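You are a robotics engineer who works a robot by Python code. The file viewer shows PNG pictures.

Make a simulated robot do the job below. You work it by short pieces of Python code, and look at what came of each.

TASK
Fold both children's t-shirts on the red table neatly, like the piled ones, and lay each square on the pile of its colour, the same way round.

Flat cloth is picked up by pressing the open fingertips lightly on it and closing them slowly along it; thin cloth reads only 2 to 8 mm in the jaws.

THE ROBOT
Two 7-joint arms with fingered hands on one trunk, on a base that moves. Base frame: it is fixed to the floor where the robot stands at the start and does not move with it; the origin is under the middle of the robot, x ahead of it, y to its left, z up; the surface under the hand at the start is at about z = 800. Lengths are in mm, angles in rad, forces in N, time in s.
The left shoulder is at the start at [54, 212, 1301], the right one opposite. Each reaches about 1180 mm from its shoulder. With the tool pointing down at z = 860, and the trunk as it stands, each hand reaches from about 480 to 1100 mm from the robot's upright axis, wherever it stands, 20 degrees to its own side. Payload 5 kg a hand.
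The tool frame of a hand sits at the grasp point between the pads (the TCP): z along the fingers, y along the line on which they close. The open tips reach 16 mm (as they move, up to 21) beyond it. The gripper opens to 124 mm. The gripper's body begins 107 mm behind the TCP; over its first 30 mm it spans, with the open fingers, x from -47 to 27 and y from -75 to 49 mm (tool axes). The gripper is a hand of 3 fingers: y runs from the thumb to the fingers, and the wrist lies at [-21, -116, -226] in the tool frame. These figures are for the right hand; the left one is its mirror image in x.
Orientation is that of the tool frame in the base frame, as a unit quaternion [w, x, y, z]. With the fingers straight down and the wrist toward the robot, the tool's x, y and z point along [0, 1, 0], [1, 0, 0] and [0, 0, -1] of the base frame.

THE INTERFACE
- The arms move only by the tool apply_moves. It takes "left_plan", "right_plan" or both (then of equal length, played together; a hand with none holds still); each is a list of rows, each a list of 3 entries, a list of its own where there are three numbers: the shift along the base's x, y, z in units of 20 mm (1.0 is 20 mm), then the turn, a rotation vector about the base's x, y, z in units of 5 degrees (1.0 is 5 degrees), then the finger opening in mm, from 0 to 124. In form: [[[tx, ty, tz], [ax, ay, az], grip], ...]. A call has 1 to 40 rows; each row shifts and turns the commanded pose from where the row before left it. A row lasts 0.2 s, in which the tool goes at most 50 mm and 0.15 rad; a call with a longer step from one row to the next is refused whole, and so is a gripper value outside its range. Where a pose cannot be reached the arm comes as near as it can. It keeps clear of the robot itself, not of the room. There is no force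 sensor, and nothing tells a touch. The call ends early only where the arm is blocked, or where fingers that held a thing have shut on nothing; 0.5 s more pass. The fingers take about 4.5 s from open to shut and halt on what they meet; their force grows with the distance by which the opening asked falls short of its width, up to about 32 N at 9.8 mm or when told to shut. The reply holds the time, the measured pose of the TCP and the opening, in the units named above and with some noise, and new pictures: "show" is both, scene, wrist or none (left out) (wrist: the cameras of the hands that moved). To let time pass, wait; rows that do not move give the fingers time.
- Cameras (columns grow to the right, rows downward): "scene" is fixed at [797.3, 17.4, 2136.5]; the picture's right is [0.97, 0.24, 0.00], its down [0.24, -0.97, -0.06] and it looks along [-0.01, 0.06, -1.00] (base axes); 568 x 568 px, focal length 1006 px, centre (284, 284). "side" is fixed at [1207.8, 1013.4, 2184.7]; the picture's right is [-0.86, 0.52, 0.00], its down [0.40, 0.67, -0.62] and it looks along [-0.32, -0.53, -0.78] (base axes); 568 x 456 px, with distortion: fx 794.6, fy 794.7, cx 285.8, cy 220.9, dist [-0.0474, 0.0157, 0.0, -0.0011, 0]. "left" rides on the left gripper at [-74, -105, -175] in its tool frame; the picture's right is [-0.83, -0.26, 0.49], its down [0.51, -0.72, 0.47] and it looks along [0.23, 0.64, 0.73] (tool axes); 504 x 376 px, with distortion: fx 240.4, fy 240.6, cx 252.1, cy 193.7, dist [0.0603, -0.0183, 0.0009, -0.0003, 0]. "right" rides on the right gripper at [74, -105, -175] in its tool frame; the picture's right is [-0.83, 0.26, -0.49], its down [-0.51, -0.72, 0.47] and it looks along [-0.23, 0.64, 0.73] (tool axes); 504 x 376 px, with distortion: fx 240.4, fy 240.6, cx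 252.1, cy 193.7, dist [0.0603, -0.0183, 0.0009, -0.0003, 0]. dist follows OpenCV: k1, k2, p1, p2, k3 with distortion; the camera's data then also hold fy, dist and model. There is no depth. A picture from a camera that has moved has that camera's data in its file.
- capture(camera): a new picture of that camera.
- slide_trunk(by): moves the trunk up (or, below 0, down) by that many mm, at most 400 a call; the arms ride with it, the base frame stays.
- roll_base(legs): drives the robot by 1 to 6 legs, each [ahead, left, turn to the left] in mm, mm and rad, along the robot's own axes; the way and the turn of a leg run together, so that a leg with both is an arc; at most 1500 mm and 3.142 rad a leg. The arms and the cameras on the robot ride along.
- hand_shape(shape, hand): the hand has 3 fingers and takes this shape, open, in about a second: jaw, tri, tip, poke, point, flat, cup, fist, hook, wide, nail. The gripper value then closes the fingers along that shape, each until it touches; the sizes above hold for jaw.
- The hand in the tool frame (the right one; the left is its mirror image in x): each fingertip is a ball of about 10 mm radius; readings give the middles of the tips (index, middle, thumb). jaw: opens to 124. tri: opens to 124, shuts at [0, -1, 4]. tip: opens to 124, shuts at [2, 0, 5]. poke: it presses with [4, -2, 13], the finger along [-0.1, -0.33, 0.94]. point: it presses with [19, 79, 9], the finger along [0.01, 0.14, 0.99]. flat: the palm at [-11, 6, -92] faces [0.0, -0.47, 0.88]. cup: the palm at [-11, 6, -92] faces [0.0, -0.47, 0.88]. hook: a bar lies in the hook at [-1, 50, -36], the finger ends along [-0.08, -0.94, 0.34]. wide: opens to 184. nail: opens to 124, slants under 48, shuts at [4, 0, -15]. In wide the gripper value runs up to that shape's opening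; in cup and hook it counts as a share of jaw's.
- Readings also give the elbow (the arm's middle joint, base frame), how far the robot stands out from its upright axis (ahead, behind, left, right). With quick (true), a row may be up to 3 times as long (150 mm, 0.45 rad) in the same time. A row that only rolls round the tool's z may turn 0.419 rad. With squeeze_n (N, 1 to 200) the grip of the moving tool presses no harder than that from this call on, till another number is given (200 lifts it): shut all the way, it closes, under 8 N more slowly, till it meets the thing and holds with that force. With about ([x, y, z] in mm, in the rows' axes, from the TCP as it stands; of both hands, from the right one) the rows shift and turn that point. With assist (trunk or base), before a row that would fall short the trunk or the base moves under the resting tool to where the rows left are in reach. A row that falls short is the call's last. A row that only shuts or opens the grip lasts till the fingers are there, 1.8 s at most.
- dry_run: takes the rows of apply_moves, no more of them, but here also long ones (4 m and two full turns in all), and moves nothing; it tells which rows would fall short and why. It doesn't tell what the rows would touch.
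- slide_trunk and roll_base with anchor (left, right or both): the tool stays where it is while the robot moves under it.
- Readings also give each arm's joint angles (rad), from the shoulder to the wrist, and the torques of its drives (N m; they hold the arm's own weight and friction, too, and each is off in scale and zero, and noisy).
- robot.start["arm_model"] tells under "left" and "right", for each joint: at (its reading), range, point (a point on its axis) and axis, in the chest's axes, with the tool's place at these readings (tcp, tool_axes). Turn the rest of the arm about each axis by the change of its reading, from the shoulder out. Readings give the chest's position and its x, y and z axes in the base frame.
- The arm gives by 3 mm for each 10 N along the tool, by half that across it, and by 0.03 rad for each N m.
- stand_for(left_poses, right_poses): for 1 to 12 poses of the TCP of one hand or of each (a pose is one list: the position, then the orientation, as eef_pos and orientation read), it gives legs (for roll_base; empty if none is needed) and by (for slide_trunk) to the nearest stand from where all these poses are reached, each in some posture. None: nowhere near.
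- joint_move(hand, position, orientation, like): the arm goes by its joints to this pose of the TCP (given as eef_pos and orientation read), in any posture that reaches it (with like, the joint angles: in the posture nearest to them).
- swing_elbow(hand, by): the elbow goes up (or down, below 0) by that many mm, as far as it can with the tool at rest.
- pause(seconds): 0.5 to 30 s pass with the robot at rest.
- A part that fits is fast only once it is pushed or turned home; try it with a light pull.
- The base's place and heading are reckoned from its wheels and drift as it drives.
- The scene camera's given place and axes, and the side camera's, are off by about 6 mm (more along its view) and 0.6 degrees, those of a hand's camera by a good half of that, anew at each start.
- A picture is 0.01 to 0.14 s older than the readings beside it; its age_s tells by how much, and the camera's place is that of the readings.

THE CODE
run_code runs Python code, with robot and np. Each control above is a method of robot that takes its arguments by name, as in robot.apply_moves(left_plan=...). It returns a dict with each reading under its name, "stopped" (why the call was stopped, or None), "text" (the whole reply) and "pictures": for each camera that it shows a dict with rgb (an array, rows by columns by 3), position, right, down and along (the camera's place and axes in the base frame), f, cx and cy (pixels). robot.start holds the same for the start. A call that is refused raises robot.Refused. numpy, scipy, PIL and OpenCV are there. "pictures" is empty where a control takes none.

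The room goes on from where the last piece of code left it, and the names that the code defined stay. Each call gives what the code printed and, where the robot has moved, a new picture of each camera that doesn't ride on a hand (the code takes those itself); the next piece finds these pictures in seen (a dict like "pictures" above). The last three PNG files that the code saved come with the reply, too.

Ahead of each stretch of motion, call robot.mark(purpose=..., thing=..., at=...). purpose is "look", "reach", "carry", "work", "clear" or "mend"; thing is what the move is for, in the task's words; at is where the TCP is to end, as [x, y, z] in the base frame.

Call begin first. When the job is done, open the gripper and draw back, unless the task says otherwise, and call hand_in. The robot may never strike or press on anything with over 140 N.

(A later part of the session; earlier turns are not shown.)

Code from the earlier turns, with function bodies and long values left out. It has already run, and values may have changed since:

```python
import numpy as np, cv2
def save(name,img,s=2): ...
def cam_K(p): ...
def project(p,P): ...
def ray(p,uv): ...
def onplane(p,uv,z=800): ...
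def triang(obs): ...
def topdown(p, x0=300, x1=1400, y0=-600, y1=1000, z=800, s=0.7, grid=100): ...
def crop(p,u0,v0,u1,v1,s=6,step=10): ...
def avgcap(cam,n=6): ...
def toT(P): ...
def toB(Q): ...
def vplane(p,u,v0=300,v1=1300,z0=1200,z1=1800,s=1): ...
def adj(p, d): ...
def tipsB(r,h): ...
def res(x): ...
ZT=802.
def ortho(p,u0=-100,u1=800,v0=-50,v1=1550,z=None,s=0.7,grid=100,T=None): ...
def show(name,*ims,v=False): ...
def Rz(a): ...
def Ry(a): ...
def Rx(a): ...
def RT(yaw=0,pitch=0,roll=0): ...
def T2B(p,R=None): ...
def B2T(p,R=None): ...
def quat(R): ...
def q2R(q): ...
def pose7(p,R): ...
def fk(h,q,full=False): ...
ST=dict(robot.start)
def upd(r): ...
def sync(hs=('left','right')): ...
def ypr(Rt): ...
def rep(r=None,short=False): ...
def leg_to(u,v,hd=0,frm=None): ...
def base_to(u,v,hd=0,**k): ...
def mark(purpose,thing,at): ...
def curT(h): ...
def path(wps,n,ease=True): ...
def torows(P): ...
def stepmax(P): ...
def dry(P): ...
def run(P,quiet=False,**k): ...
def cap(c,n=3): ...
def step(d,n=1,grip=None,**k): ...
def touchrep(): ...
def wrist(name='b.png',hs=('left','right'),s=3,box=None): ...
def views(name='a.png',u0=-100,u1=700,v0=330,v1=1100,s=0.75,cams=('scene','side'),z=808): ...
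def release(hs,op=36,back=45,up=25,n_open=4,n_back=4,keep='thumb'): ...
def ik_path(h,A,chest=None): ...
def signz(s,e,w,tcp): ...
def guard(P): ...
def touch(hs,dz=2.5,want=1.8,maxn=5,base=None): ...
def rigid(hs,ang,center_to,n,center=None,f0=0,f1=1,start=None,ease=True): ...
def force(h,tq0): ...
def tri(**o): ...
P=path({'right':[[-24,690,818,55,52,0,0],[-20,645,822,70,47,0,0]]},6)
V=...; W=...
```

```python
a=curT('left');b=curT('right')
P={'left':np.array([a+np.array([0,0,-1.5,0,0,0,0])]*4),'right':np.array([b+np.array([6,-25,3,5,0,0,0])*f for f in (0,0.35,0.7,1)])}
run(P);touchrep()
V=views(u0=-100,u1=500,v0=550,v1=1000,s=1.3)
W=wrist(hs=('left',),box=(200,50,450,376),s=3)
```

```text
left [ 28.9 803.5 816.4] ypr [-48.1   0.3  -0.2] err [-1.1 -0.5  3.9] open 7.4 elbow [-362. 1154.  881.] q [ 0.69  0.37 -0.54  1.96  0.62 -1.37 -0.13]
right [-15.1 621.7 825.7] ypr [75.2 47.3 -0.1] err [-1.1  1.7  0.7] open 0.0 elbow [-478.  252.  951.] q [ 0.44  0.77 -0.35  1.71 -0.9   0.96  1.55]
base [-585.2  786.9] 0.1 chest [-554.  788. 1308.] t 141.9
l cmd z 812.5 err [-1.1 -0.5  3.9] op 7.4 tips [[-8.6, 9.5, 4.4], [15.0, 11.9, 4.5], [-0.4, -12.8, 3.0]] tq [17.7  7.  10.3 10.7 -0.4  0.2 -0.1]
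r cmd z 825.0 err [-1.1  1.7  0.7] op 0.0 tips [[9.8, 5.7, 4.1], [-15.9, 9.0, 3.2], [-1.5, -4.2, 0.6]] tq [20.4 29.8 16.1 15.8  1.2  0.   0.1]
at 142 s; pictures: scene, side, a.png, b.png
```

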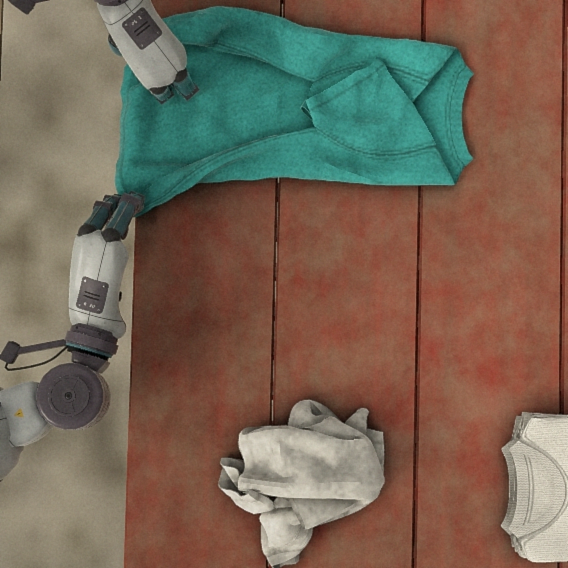

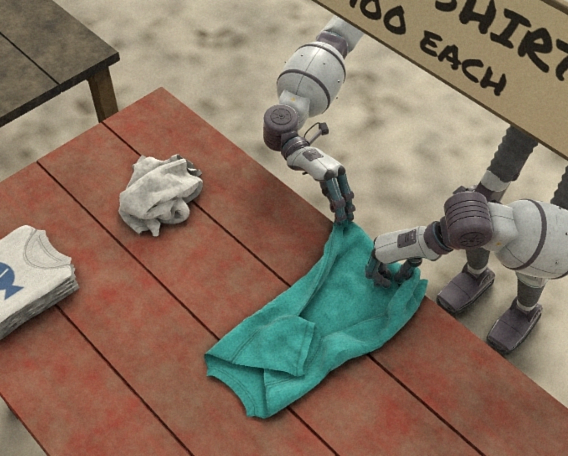

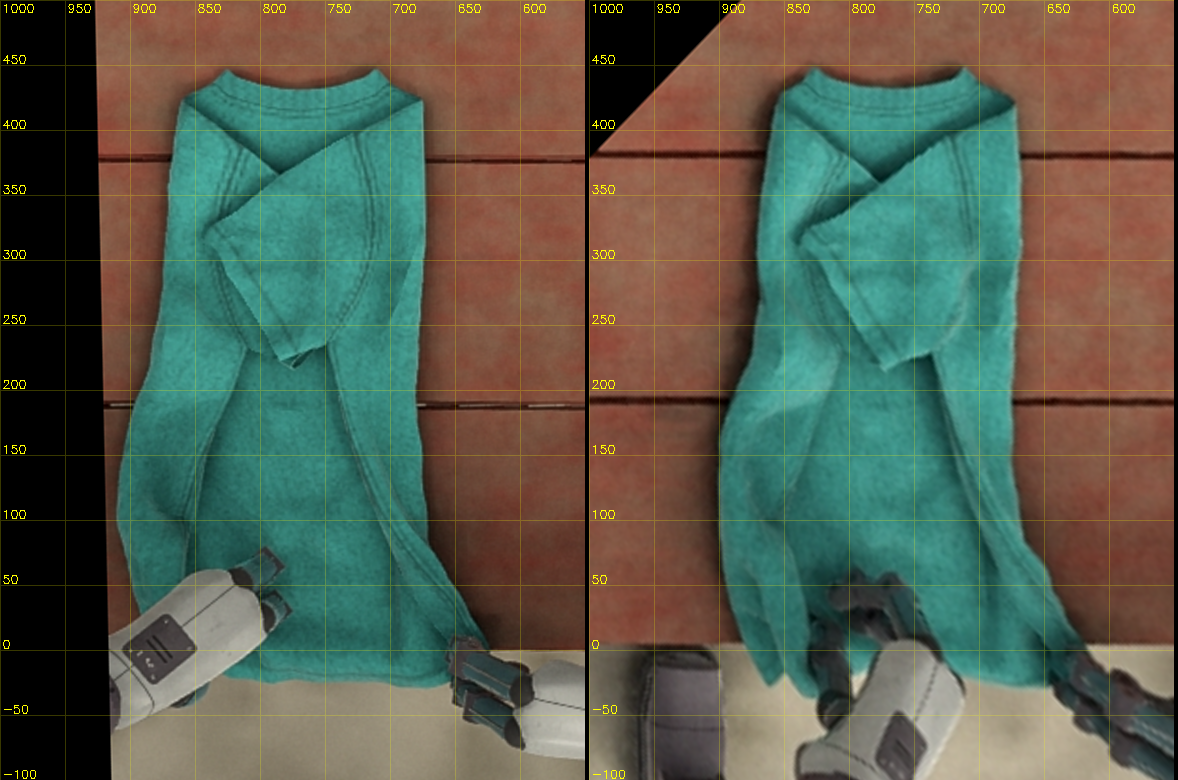

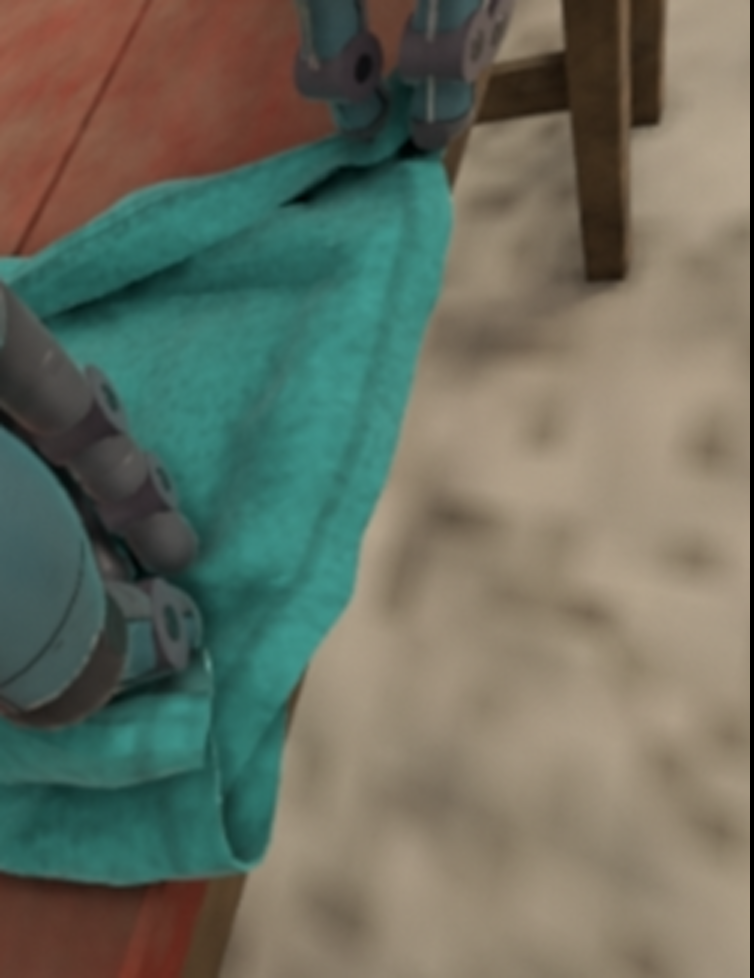

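```python
a=curT('left')
P=path({'right':[[-16,640,850,76,38,0,0],[-20,690,872,78,20,0,0],[-24,735,858,80,2,0,0],[-26,758,826,80,-8,0,0]],
        'left':[list(a),[34,815,862,-52,0,0,12],[60,890,880,-65,0,0,12],[85,935,850,-75,0,0,12]]},14)
if guard(P) and dry(P):
    run(P)
    V=views(u0=-100,u1=500,v0=550,v1=1000,s=1.3)
    W=wrist(box=(0,0,504,376),s=1.5)
```

```text
guard right top under sign 1159 elbow end [-260.  303. 1019.] min elbow z 956 ik err 0
 guard left top under sign 1174 elbow end [-309. 1231.  947.] min elbow z 880 ik err 0
step [26.561  0.086]
every row is in reach
left [ 83.8 935.9 850.4] ypr [-75.   -0.2  -0.1] err [-1.2  0.9  0.4] open 13.3 elbow [-309. 1230.  946.] q [ 0.86  0.54 -0.44  1.73  1.16 -1.47 -0.76]
right [-26.3 757.8 826.4] ypr [80.  -8.2 -0.1] err [-0.3 -0.2  0.4] open 0.0 elbow [-264.  307. 1011.] q [ 1.07  0.66 -1.02  1.96 -2.03  1.27  2.78]
base [-585.2  786.9] 0.1 chest [-554.  788. 1308.] t 145.7
at 146 s; pictures: scene, side, a.png, b.png
```

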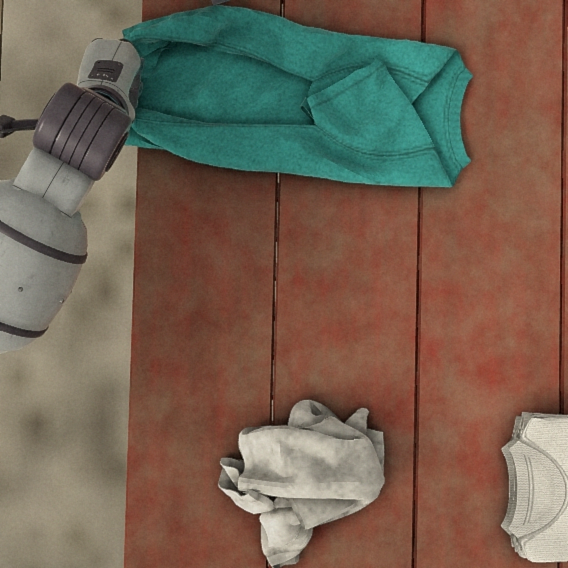

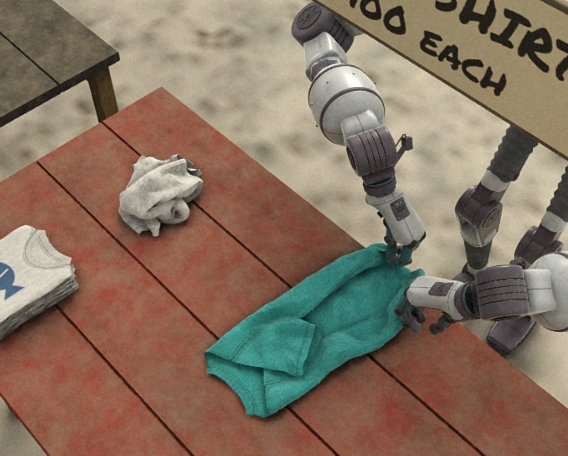

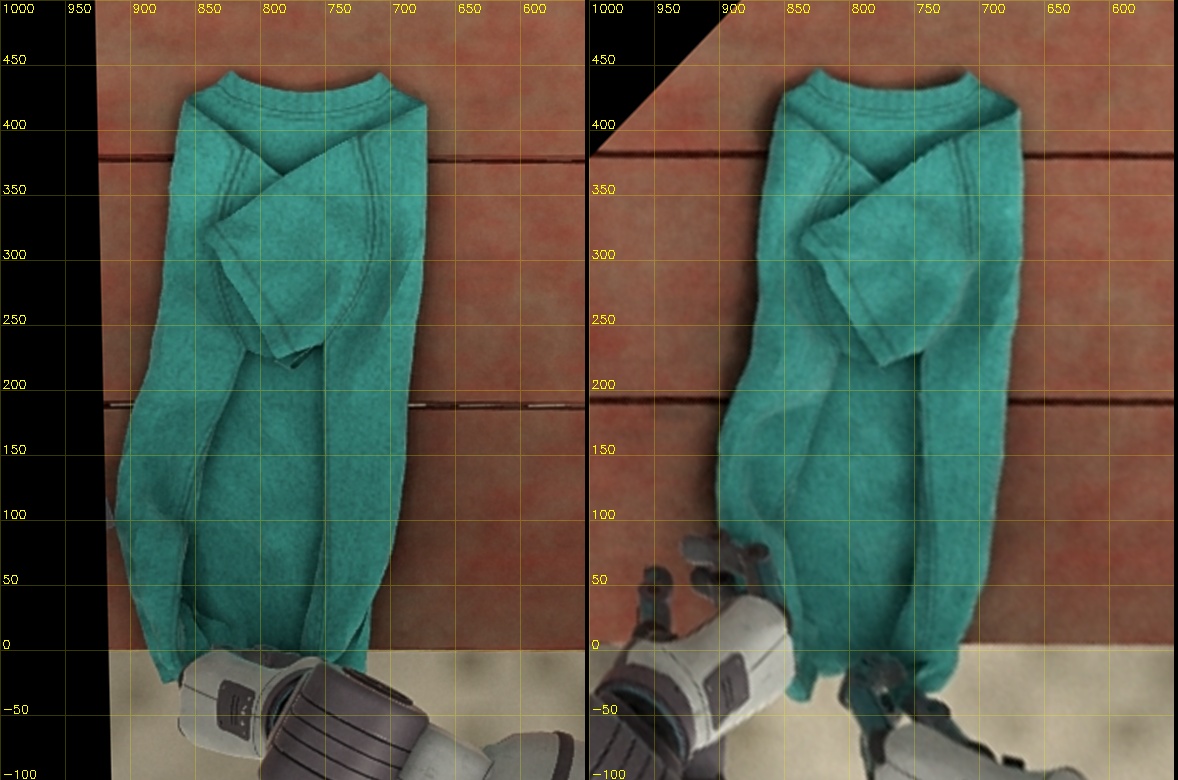

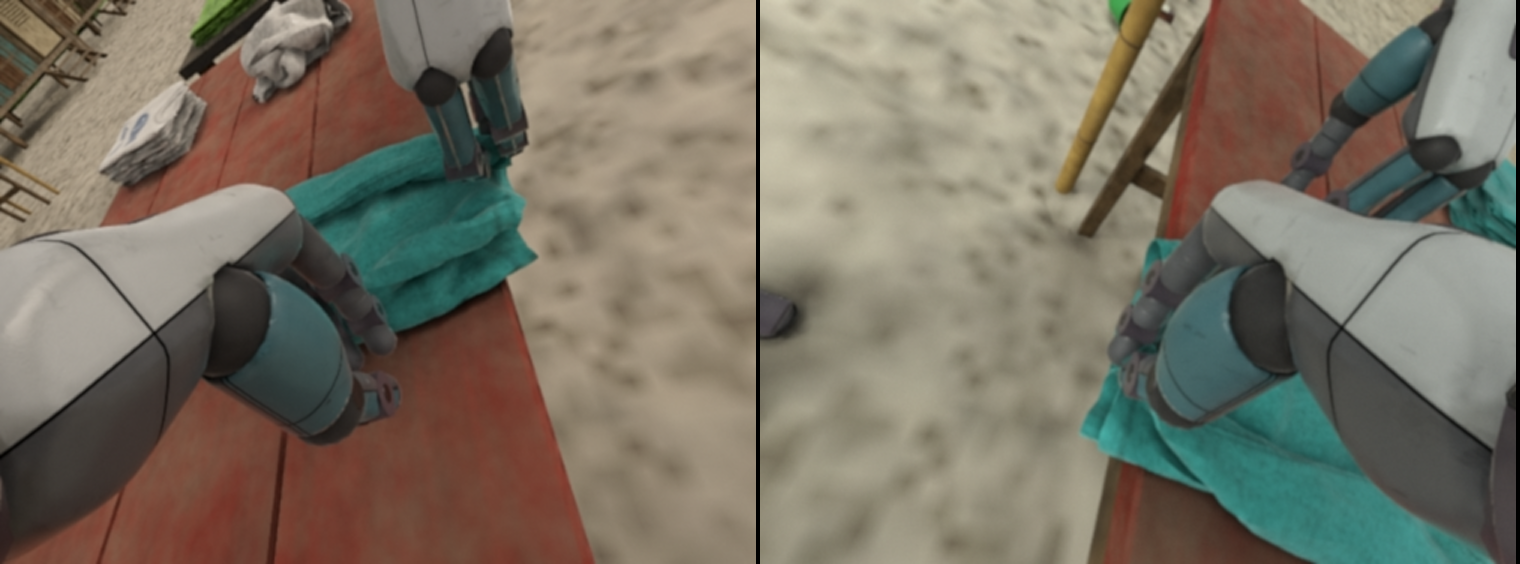

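```python
P=release(['right'],op=34,back=35,up=15,keep='fingers')
if dry(P): run(P,quiet=True)
Pp=path({'right':[[10,700,895,55,5,0,34],[40,660,890,30,8,0,34]]},9)
guard(Pp); print(np.round(ik_path('right',Pp['right'])[-1][3],2)); ok=dry(Pp)
rep()
```

```text
step [12.474  0.   ]
every row is in reach
 guard right top under sign 1197 elbow end [-426.  456.  850.] min elbow z 850 ik err 2
[ 0.53  0.27 -0.15  2.15 -2.65  1.46  3.  ]
step [17.698  0.139]
every row is in reach
left [ 83.6 935.8 850. ] ypr [-74.8  -0.2  -0.1] err [-1.4  0.8  0. ] open 13.3 elbow [-309. 1230.  946.] q [ 0.86  0.54 -0.44  1.73  1.16 -1.47 -0.75]
right [-29.3 746.3 877.8] ypr [80.  -8.2 -0.1] err [-1.2  0.  -0.2] open 33.4 elbow [-256.  294. 1033.] q [ 1.12  0.69 -0.99  2.02 -1.97  1.33  2.82]
base [-585.2  786.9] 0.1 chest [-554.  788. 1308.] t 147.8
at 148 s; pictures: scene, side
```

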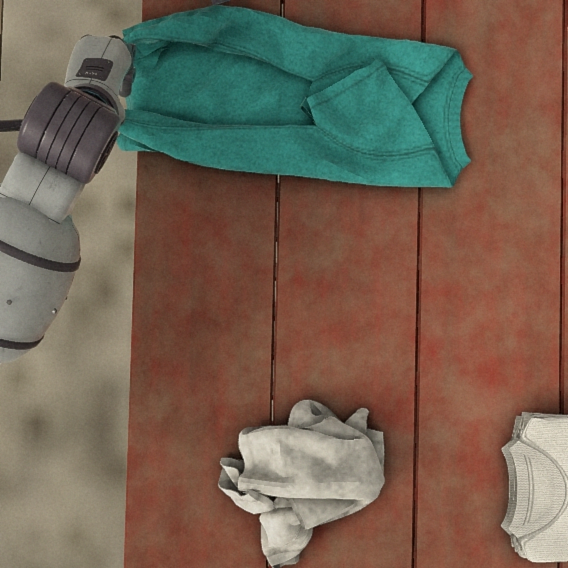

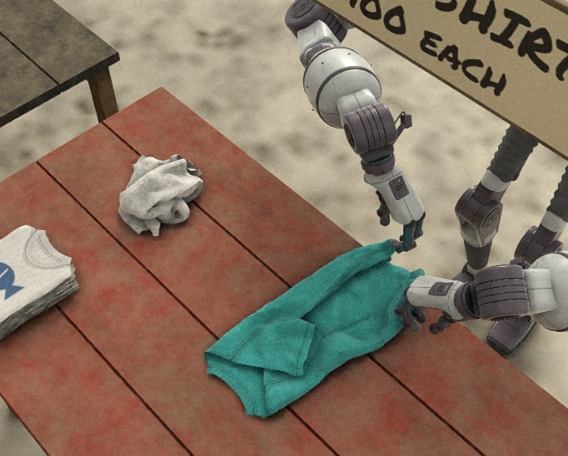

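```python
def ik_seed(h,w,seed):
    keep=ST[h+'_joint angles'];ST[h+'_joint angles']=list(seed)
    o=ik_path(h,[w]*4)[-1];ST[h+'_joint angles']=keep;return o
def jsim(h,q1,n=12):
    Cp=np.array(ST['chest position']);Ca=np.array(ST['chest axes']).T;q0=np.array(ST[h+'_joint angles'])
    for f in np.linspace(0,1,n):
        p,R,pts,_=fk(h,q0+(q1-q0)*f,True);X=B2T(Cp+pts@Ca.T);tcp=B2T(Cp+Ca@p)
        cam=B2T(Cp+Ca@(p+R@np.array([74 if h=='right' else -74,-105,-175])))
        print(np.round(tcp),'wrist',np.round(X[5]),'elbow',np.round(X[3]),'cam',np.round(cam),'sign %.0f'%signz(X[1],X[3],X[5],tcp))
tgt=[390,650,930,25,0,0,44]
o=ik_seed('right',tgt,[1.3,0.3,-0.7,1.0,0.6,-1.0,0.2]);print(np.round(o[3],2),o[4]);jsim('right',o[3])
```

```text
[ 1.41  0.32 -0.71  1.    0.82 -1.13 -0.08] 2.4286117878649237e-13
[-29. 747. 878.] wrist [ -23.  661. 1117.] elbow [-256.  294. 1033.] cam [-116.  681. 1066.] sign 1197
[  2. 810. 918.] wrist [  15.  657. 1121.] elbow [-242.  307. 1034.] cam [ -79.  680. 1072.] sign 1190
[ 50. 858. 978.] wrist [  51.  652. 1126.] elbow [-228.  320. 1036.] cam [ -39.  687. 1076.] sign 1184
[ 117.  883. 1047.] wrist [  86.  645. 1131.] elbow [-215.  333. 1039.] cam [   6.  701. 1084.] sign 1179
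[ 199.  878. 1111.] wrist [ 119.  638. 1136.] elbow [-202.  347. 1043.] cam [  55.  716. 1096.] sign 1176
[ 288.  843. 1154.] wrist [ 150.  630. 1141.] elbow [-189.  361. 1048.] cam [ 110.  726. 1112.] sign 1174
[ 371.  787. 1165.] wrist [ 180.  621. 1146.] elbow [-177.  375. 1053.] cam [ 167.  727. 1124.] sign 1174
[ 435.  725. 1142.] wrist [ 207.  612. 1150.] elbow [-165.  390. 1059.] cam [ 218.  718. 1127.] sign 1175
[ 468.  672. 1090.] wrist [ 232.  604. 1153.] elbow [-154.  404. 1066.] cam [ 256.  704. 1121.] sign 1176
[ 469.  641. 1026.] wrist [ 255.  596. 1155.] elbow [-143.  419. 1074.] cam [ 275.  692. 1110.] sign 1178
[440. 635. 968.] wrist [ 275.  588. 1156.] elbow [-133.  434. 1082.] cam [ 276.  682. 1102.] sign 1182
[390. 650. 930.] wrist [ 294.  582. 1156.] elbow [-124.  449. 1090.] cam [ 264.  673. 1105.] sign 1186
at 148 s; pictures: none, as the robot has not moved
```

```python
def jmove(h,w,like):
    pb,Rb=T2B(w[:3],RT(*w[3:6]))
    r=robot.joint_move(hand=h,position=pb.tolist(),orientation=quat(Rb),like=[float(a) for a in like]);upd(r);sync([h]);rep(r);return r
mark('reach','teal t-shirt: right shoulder',[400,690,818])
try:
    jmove('right',tgt,o[3])
except robot.Refused as e: print('refused',e)
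V=views(u0=-100,u1=500,v0=600,v1=1000,s=1.5)
W=wrist(box=(0,0,504,376),s=1.5)
```

```text
left [ 83.8 935.7 850.2] ypr [-74.8  -0.2  -0.1] err [-1.2  0.7  0.2] open 13.3 elbow [-309. 1230.  946.] q [ 0.86  0.54 -0.44  1.73  1.16 -1.47 -0.75]
right [389.8 649.9 929.5] ypr [25.1  0.2  0.1] err [0. 0. 0.] open 33.4 elbow [-124.  450. 1087.] q [ 1.4   0.31 -0.69  1.    0.8  -1.14 -0.09]
base [-585.2  786.9] 0.1 chest [-554.  788. 1308.] t 152.9
at 153 s; pictures: scene, side, a.png, b.png
```

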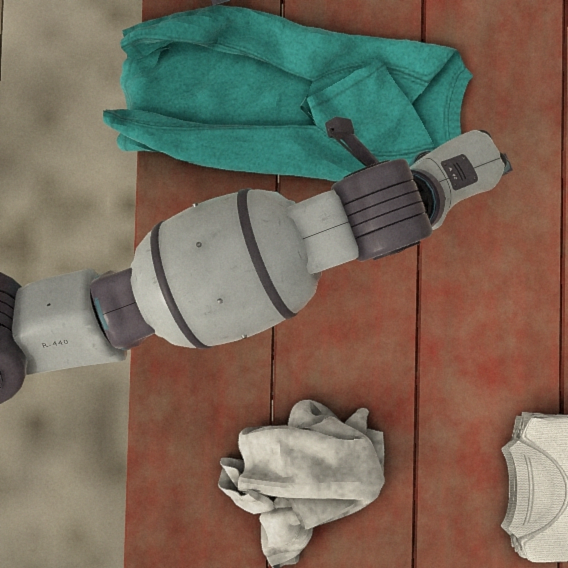

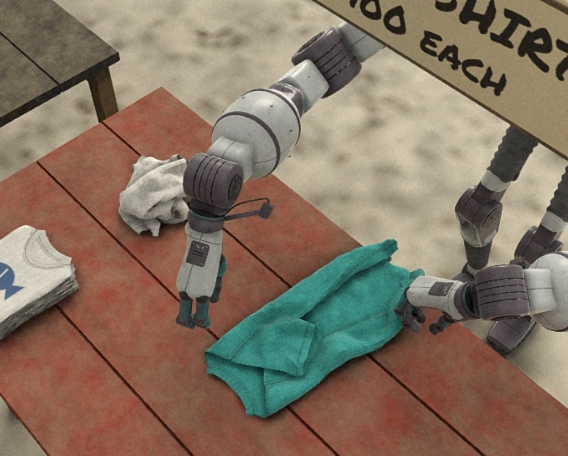

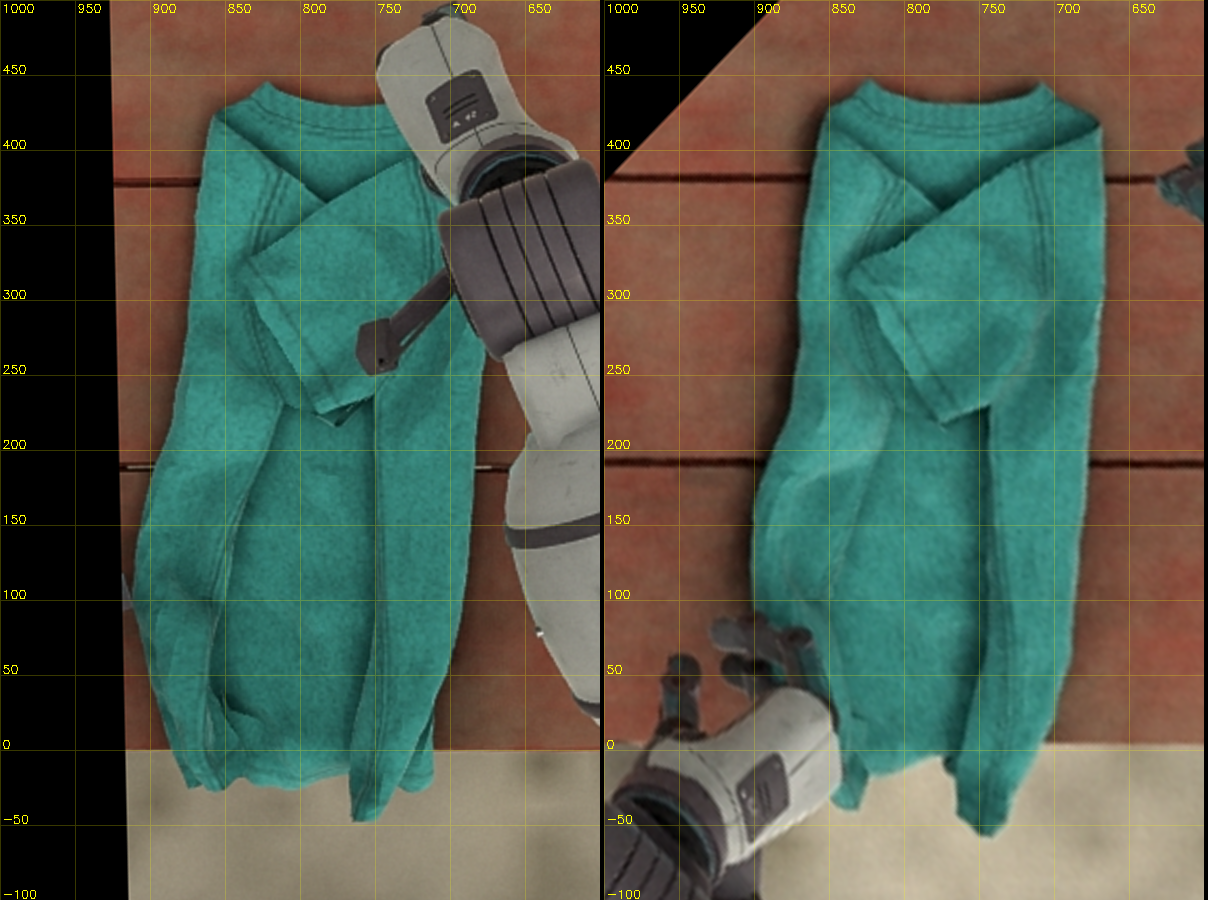

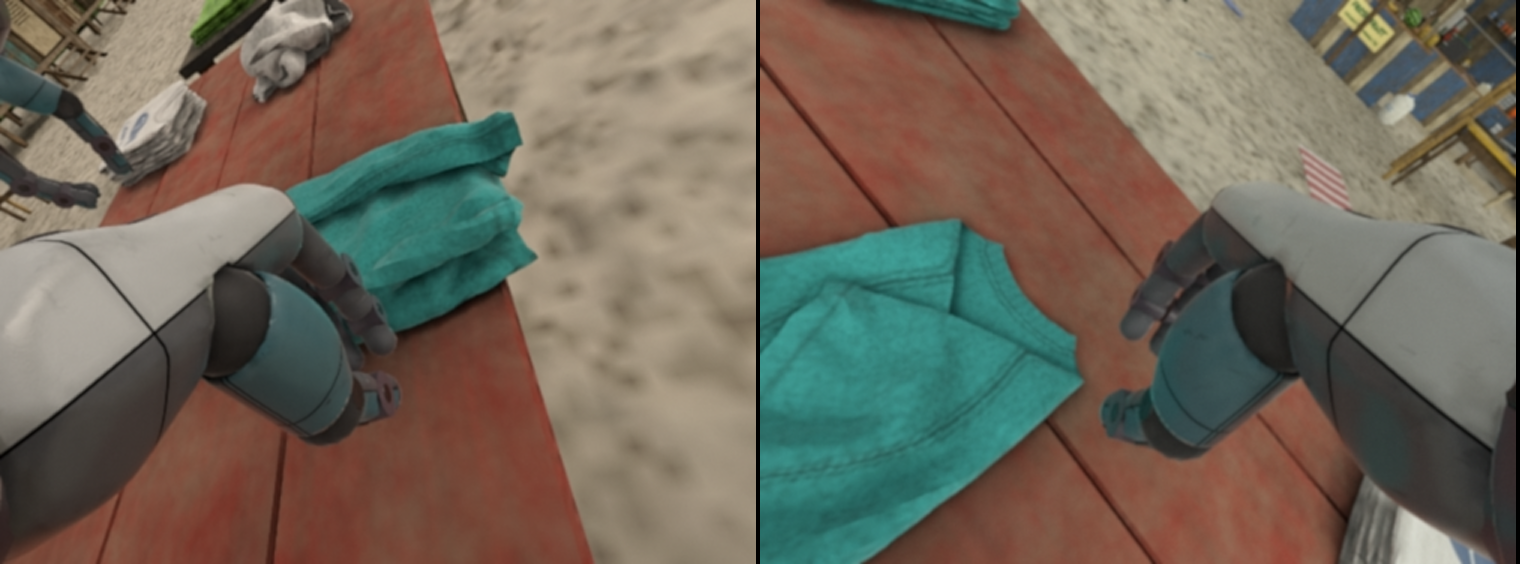

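```python
mark('mend','teal t-shirt: left flap',[70,822,826])
P=path({'left':[[76,890,868,-82,0,0,36],[72,862,850,-85,0,0,36],[72,862,828,-85,0,0,36]]},8)
if guard(P) and dry(P):
    run(P,quiet=True); step({'left':(0,0,0)},n=5,grip=0);touchrep()
    P=path({'left':[[72,845,838,-85,-6,0,0],[70,820,828,-85,-12,0,0]]},5); run(P)
    V=views(u0=-100,u1=500,v0=600,v1=1000,s=1.5)
    W=wrist(hs=('left',),box=(150,100,504,376),s=2.5)
```

```text
guard left top under sign 1136 elbow end [-288. 1190.  936.] min elbow z 936 ik err 0
step [20.413  0.043]
every row is in reach
l cmd z 828.0 err [-1.4  0.4  0.9] op 6.9 tips [[-9.8, 13.4, 4.2], [15.5, 8.3, 1.8], [-1.9, -5.5, 0.0]] tq [26.2  8.1 13.9 13.3  1.3  0.9  0.1]
r cmd z 929.5 err [0.1 0.1 0.4] op 33.4 tips [[7.5, 27.3, 4.5], [-15.5, 26.2, 4.1], [-0.1, -27.2, 3.8]] tq [54.1  4.7 11.8 18.2  0.1  0.9  0.1]
left [ 69.  820.8 828.9] ypr [-85.  -12.    0.3] err [-1.   0.8  0.9] open 1.1 elbow [-247. 1155.  950.] q [ 0.99  0.38 -0.69  1.68  0.99 -1.59 -0.7 ]
right [389.8 650.2 930. ] ypr [25.   0.2  0.1] err [0.1 0.3 0.5] open 33.4 elbow [-124.  450. 1087.] q [ 1.4   0.31 -0.69  1.    0.8  -1.14 -0.08]
base [-585.2  787. ] 0.1 chest [-554.  788. 1308.] t 158.4
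at 159 s; pictures: scene, side, a.png, b.png
```

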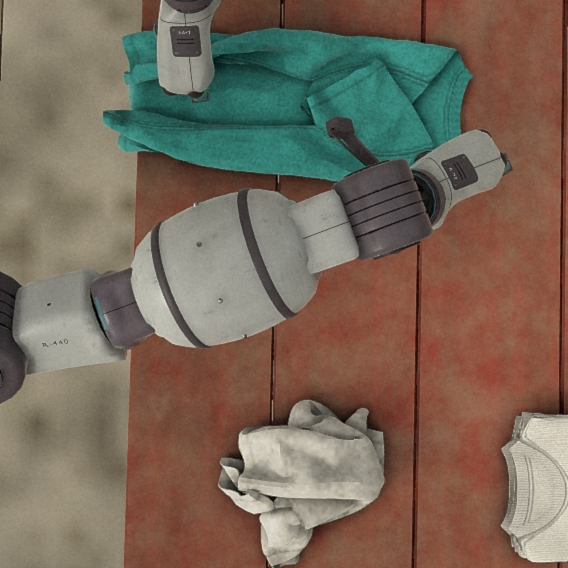

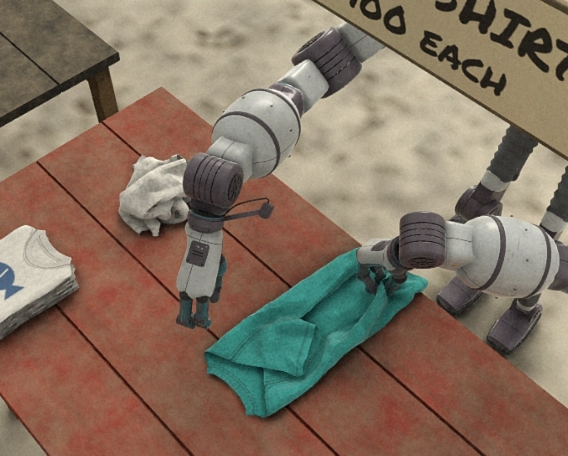

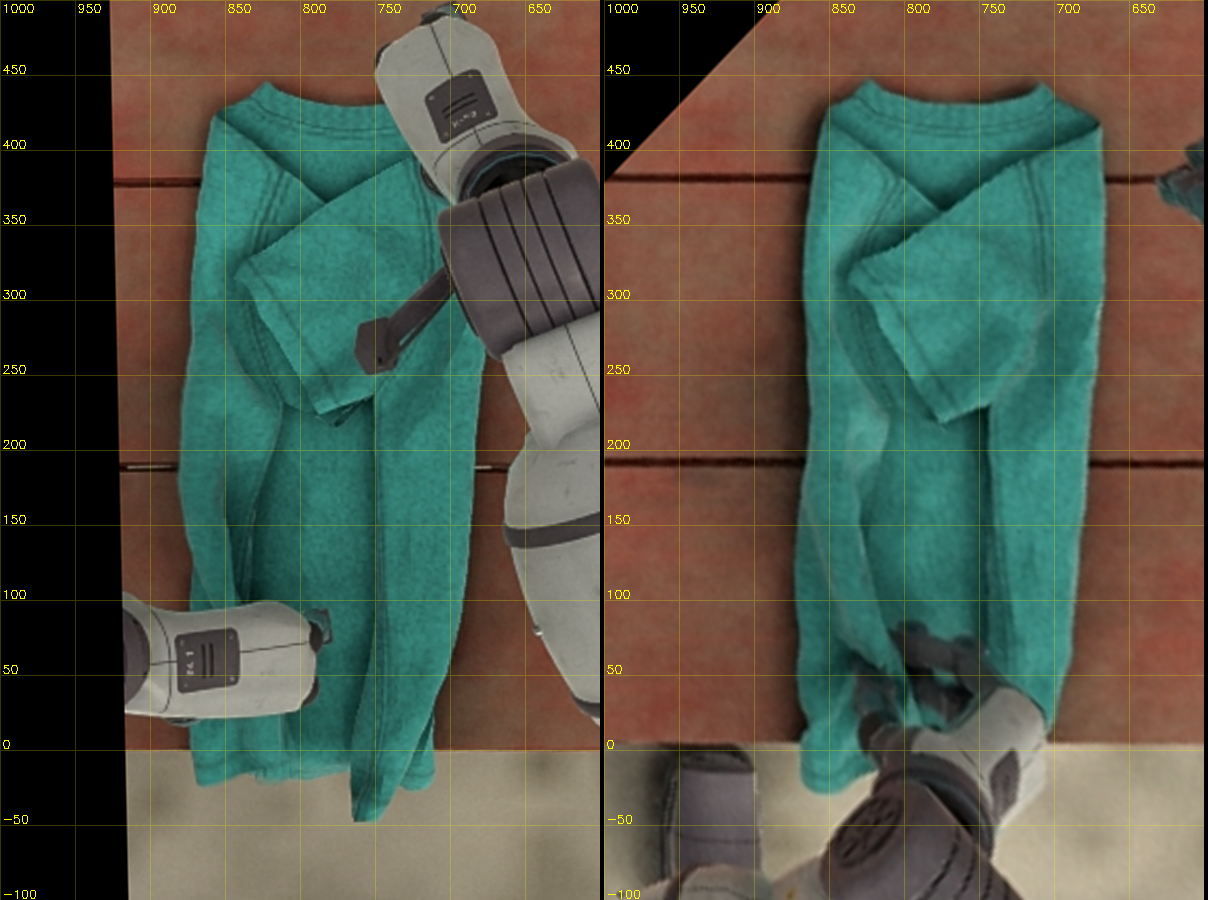

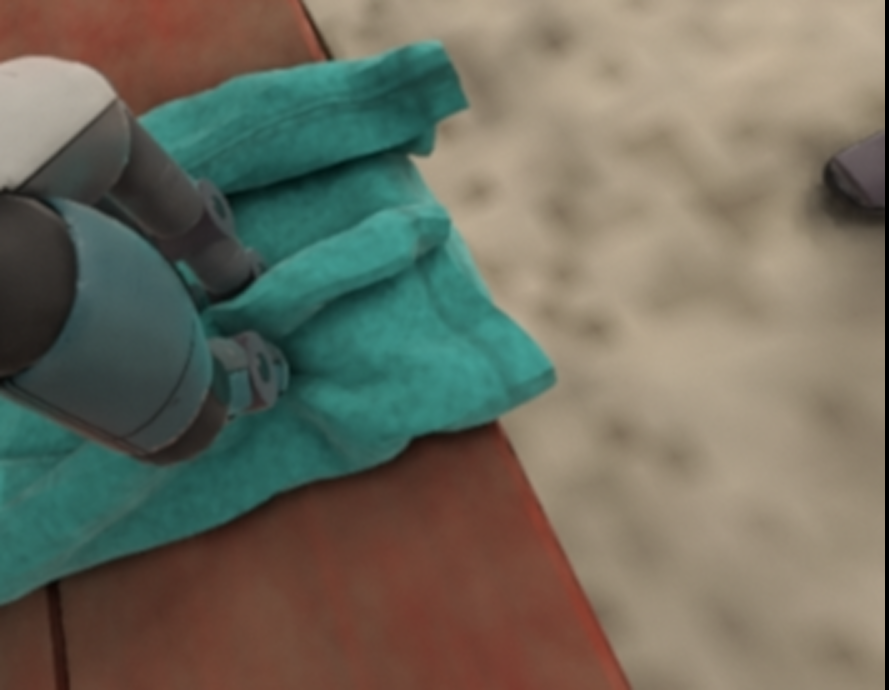

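```python
run(release(['left'],op=30,back=30,up=15,n_open=3,n_back=3,keep='fingers'),quiet=True)
mark('reach','teal t-shirt: shoulders',[420,832,818])
P=path({'left':[[250,850,905,-50,-4,0,50],[418,832,860,-20,-4,0,50]],'right':[[405,670,900,22,-2,0,50],[418,696,860,20,-4,0,50]]},13)
if guard(P) and dry(P):
    run(P)
    V=views(u0=-100,u1=500,v0=600,v1=1000,s=1.5)
    W=wrist(box=(0,0,504,376),s=1.5)
    show('c.png',ortho(W['left'],300,550,620,920,z=808,s=2,grid=50),ortho(W['right'],300,550,620,920,z=808,s=2,grid=50))
```

```text
guard left top under sign 1181 elbow end [ -99.  992. 1102.] min elbow z 963 ik err 0
 guard right top under sign 1187 elbow end [ -98.  533. 1109.] min elbow z 1087 ik err 0
step [35.912  0.114]
every row is in reach
left [417.7 832.2 860.7] ypr [-20.  -4.  -0.] err [-0.3  0.2  0.7] open 48.6 elbow [ -98.  992. 1102.] q [ 1.44  0.02 -0.53  0.62  0.52 -1.05 -0.08]
right [418.3 696.4 860.7] ypr [20.1 -4.   0.2] err [0.3 0.4 0.7] open 49.4 elbow [ -97.  534. 1109.] q [ 1.47  0.14 -0.72  0.65  0.72 -1.02 -0.06]
base [-585.2  786.9] 0.1 chest [-554.  788. 1308.] t 164.7
at 165 s; pictures: scene, side, a.png, b.png, c.png
```

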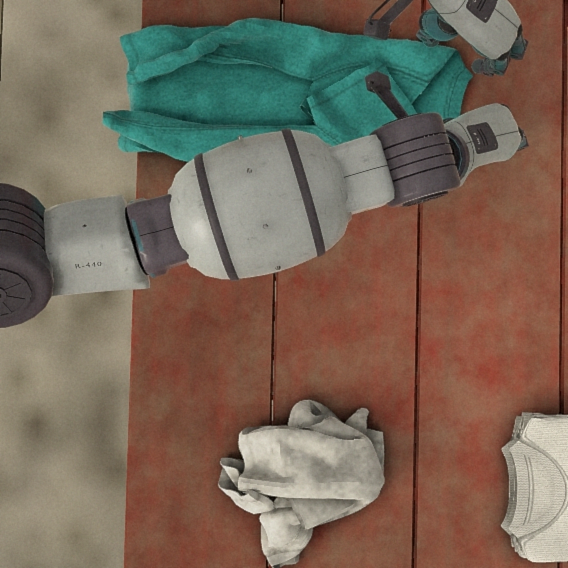

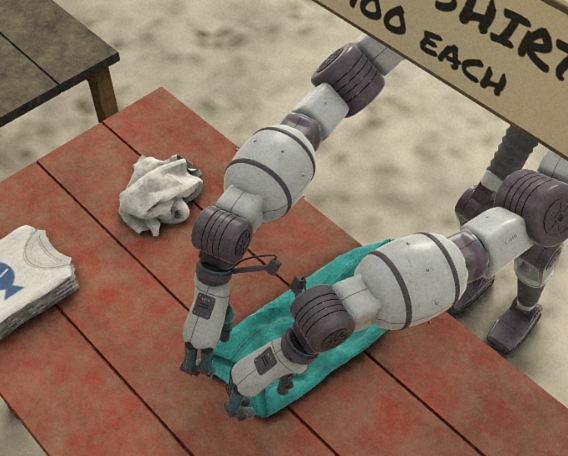

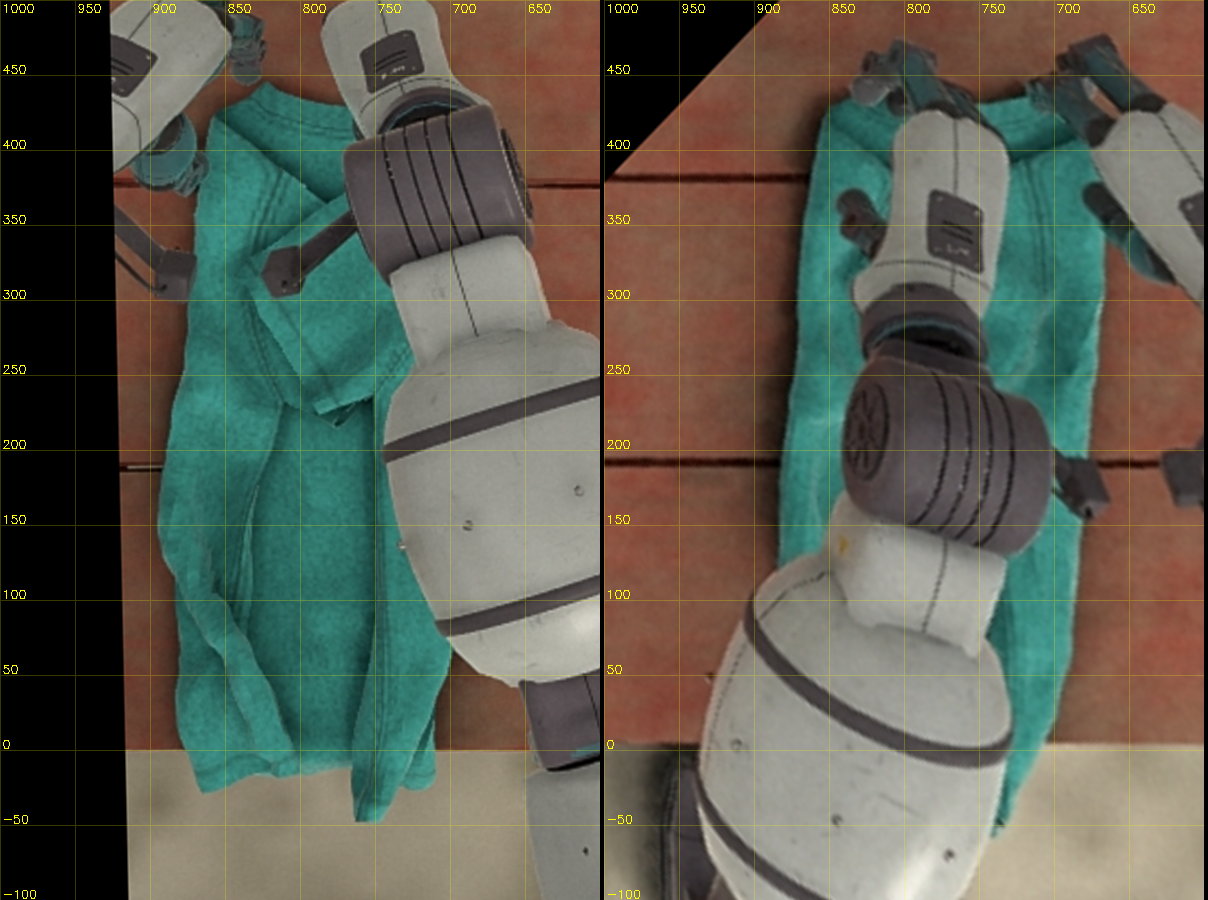

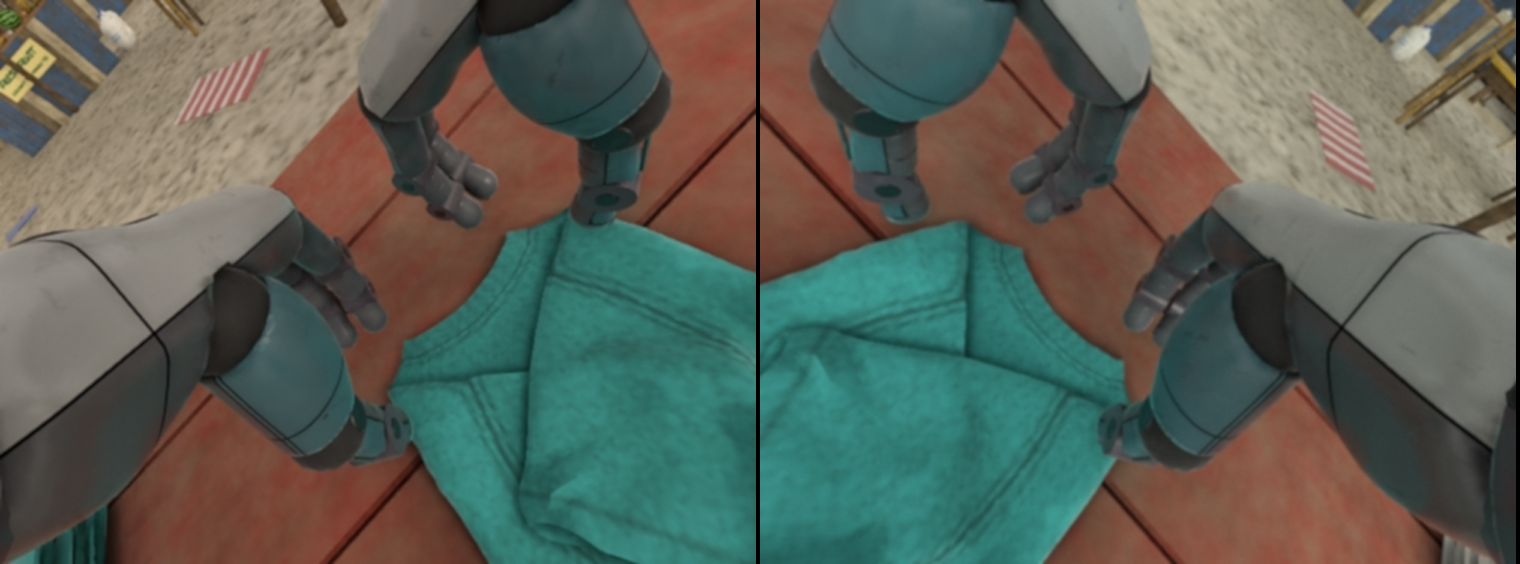

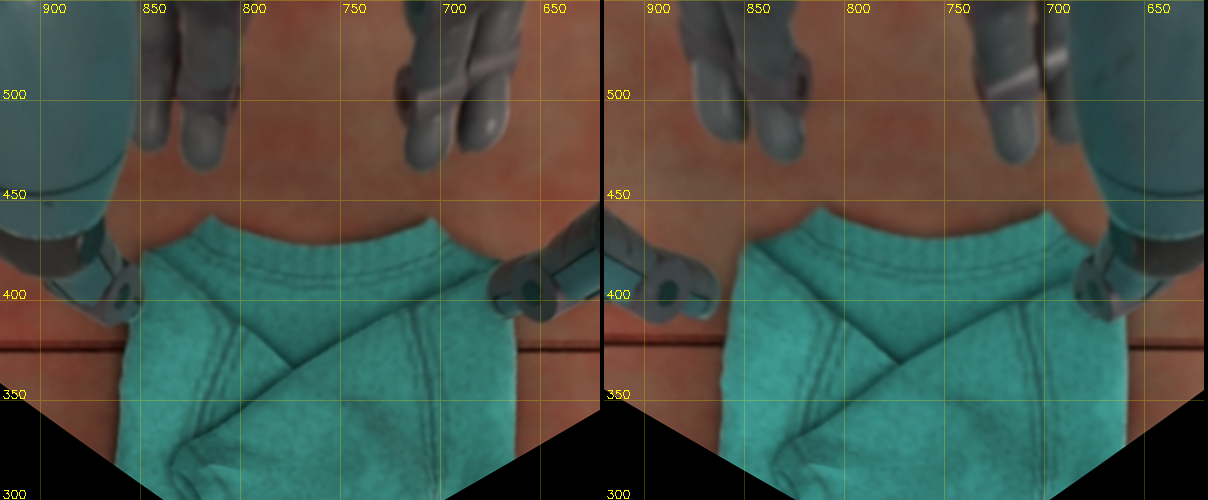

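```python
P=path({'left':[[422,826,835,-20,-4,0,50],[422,826,817,-20,-4,0,50]],'right':[[420,687,835,20,-4,0,50],[420,687,819,20,-4,0,50]]},5)
if dry(P): run(P,quiet=True);touchrep()
step({'left':(0,0,-3.5),'right':(0,0,-3)});touchrep()
W=wrist(box=(0,0,504,376),s=1.5)
```

```text
step [12.023  0.   ]
every row is in reach
l cmd z 817.0 err [-1.7  0.1 -0.2] op 48.6 tips [[-8.2, 34.8, 5.5], [15.9, 34.8, 4.9], [-0.2, -35.7, 4.0]] tq [42.3 -4.9  4.6 14.7  0.4  1.6  0. ]
r cmd z 819.0 err [0.4 0.5 1.7] op 49.4 tips [[7.8, 32.7, 4.5], [-15.8, 33.5, 5.4], [0.8, -35.9, 4.4]] tq [53.5  2.5  6.  17.2 -0.2  0.7  0.1]
l cmd z 813.5 err [-0.7 -0.6  2.7] op 48.6 tips [[-7.9, 33.6, 4.1], [15.9, 34.8, 4.9], [-0.2, -35.7, 4.0]] tq [38.7 -4.8  4.1 13.6  0.4  1.   0. ]
r cmd z 816.0 err [0.2 0.4 4.5] op 50.1 tips [[9.6, 34.4, 4.2], [-15.8, 33.5, 5.4], [-0.4, -34.9, 3.3]] tq [50.6  1.   4.8 15.8 -0.2  0.3 -0. ]
at 167 s; pictures: scene, side, b.png
```

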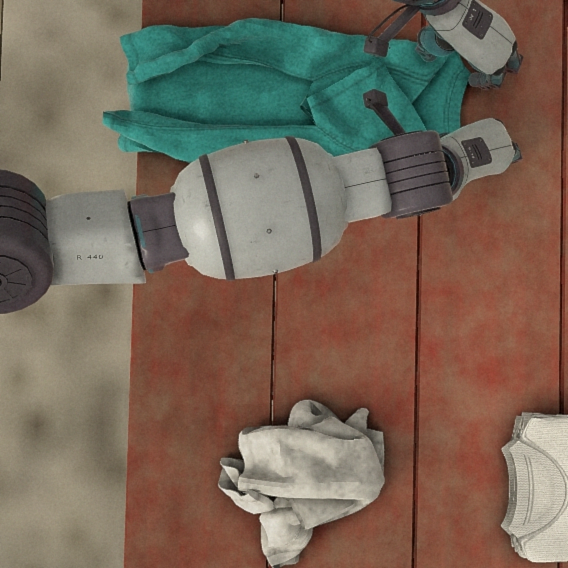

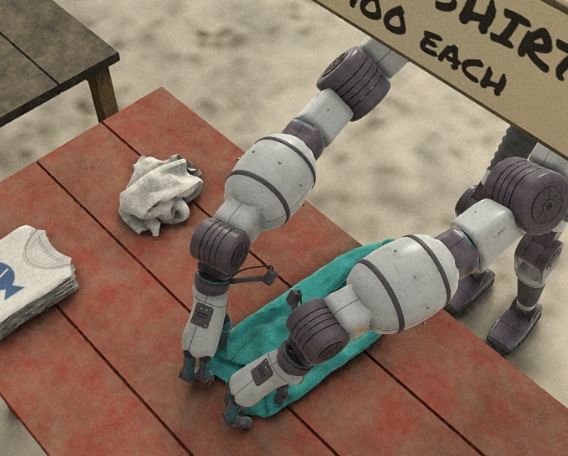

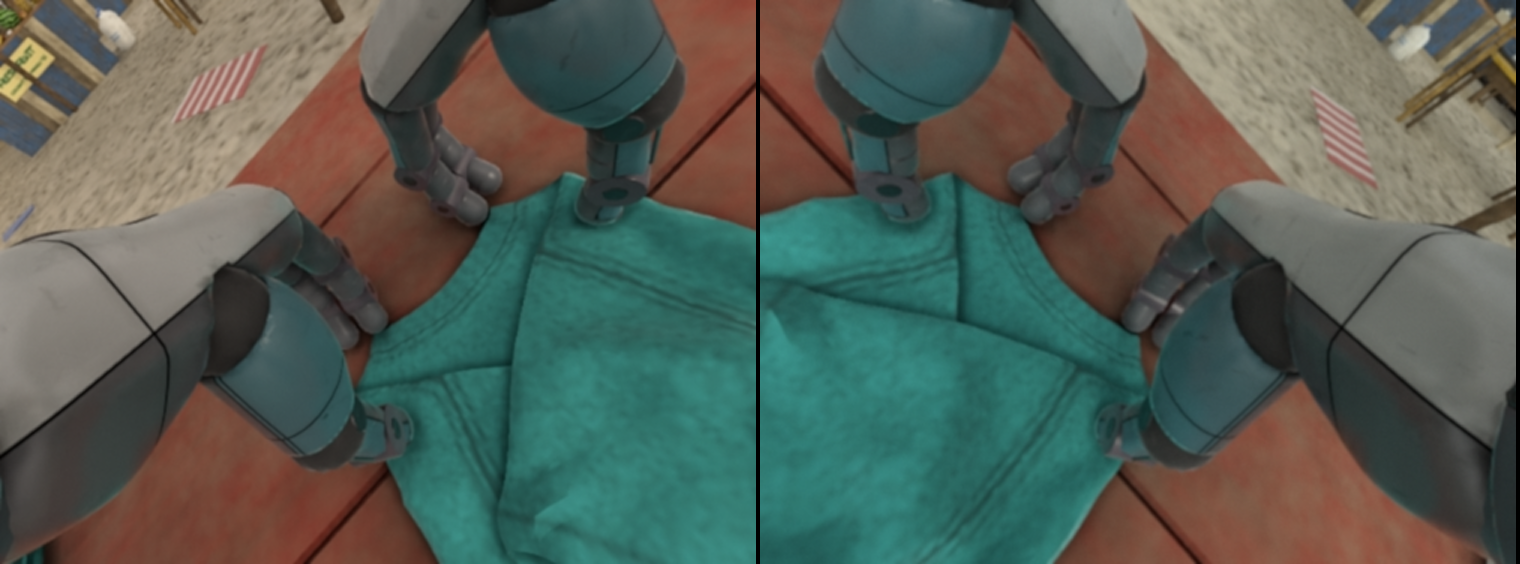

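```python
def pinch(hs,shift=0,n=8,dz=0,dpitch=0):
    "close slowly; shift moves the TCP along tool y (mm, + toward the fingers)"
    P={}
    for h in hs:
        c=curT(h);y=RT(*c[3:6])[:,1].copy();y[2]=0;y/=np.linalg.norm(y);A=[]
        sh=shift[h] if isinstance(shift,dict) else shift
        for i in range(n):
            f=(i+1)/n;e=c.copy();e[:3]+=y*sh*f;e[2]+=(dz[h] if isinstance(dz,dict) else dz)*min(1,3*f);e[4]+=dpitch*min(1,3*f);e[6]=c[6]*(1-f);A.append(e)
        for i in range(2): A.append(A[-1].copy())
        P[h]=np.array(A)
    r=run(P,quiet=True);touchrep();return r
pinch(['left','right'],shift=-17,n=10,dz={'left':0,'right':1},dpitch=1.5)
W=wrist(box=(0,0,504,376),s=1.5)
```

```text
l cmd z 813.5 err [-1.1 -1.7  1.7] op 5.9 tips [[-4.4, 15.1, 4.8], [15.7, 9.1, 2.6], [0.9, -5.5, 0.0]] tq [37.8  0.1  7.1 13.5 -0.3  1.1 -0.1]
r cmd z 817.0 err [-0.1  1.5  2.8] op 3.8 tips [[9.3, 12.4, 5.0], [-15.9, 7.6, 3.5], [0.1, -5.8, 1.1]] tq [52.1  4.2  7.7 16.  -0.3  0.4 -0. ]
at 170 s; pictures: scene, side, b.png
```

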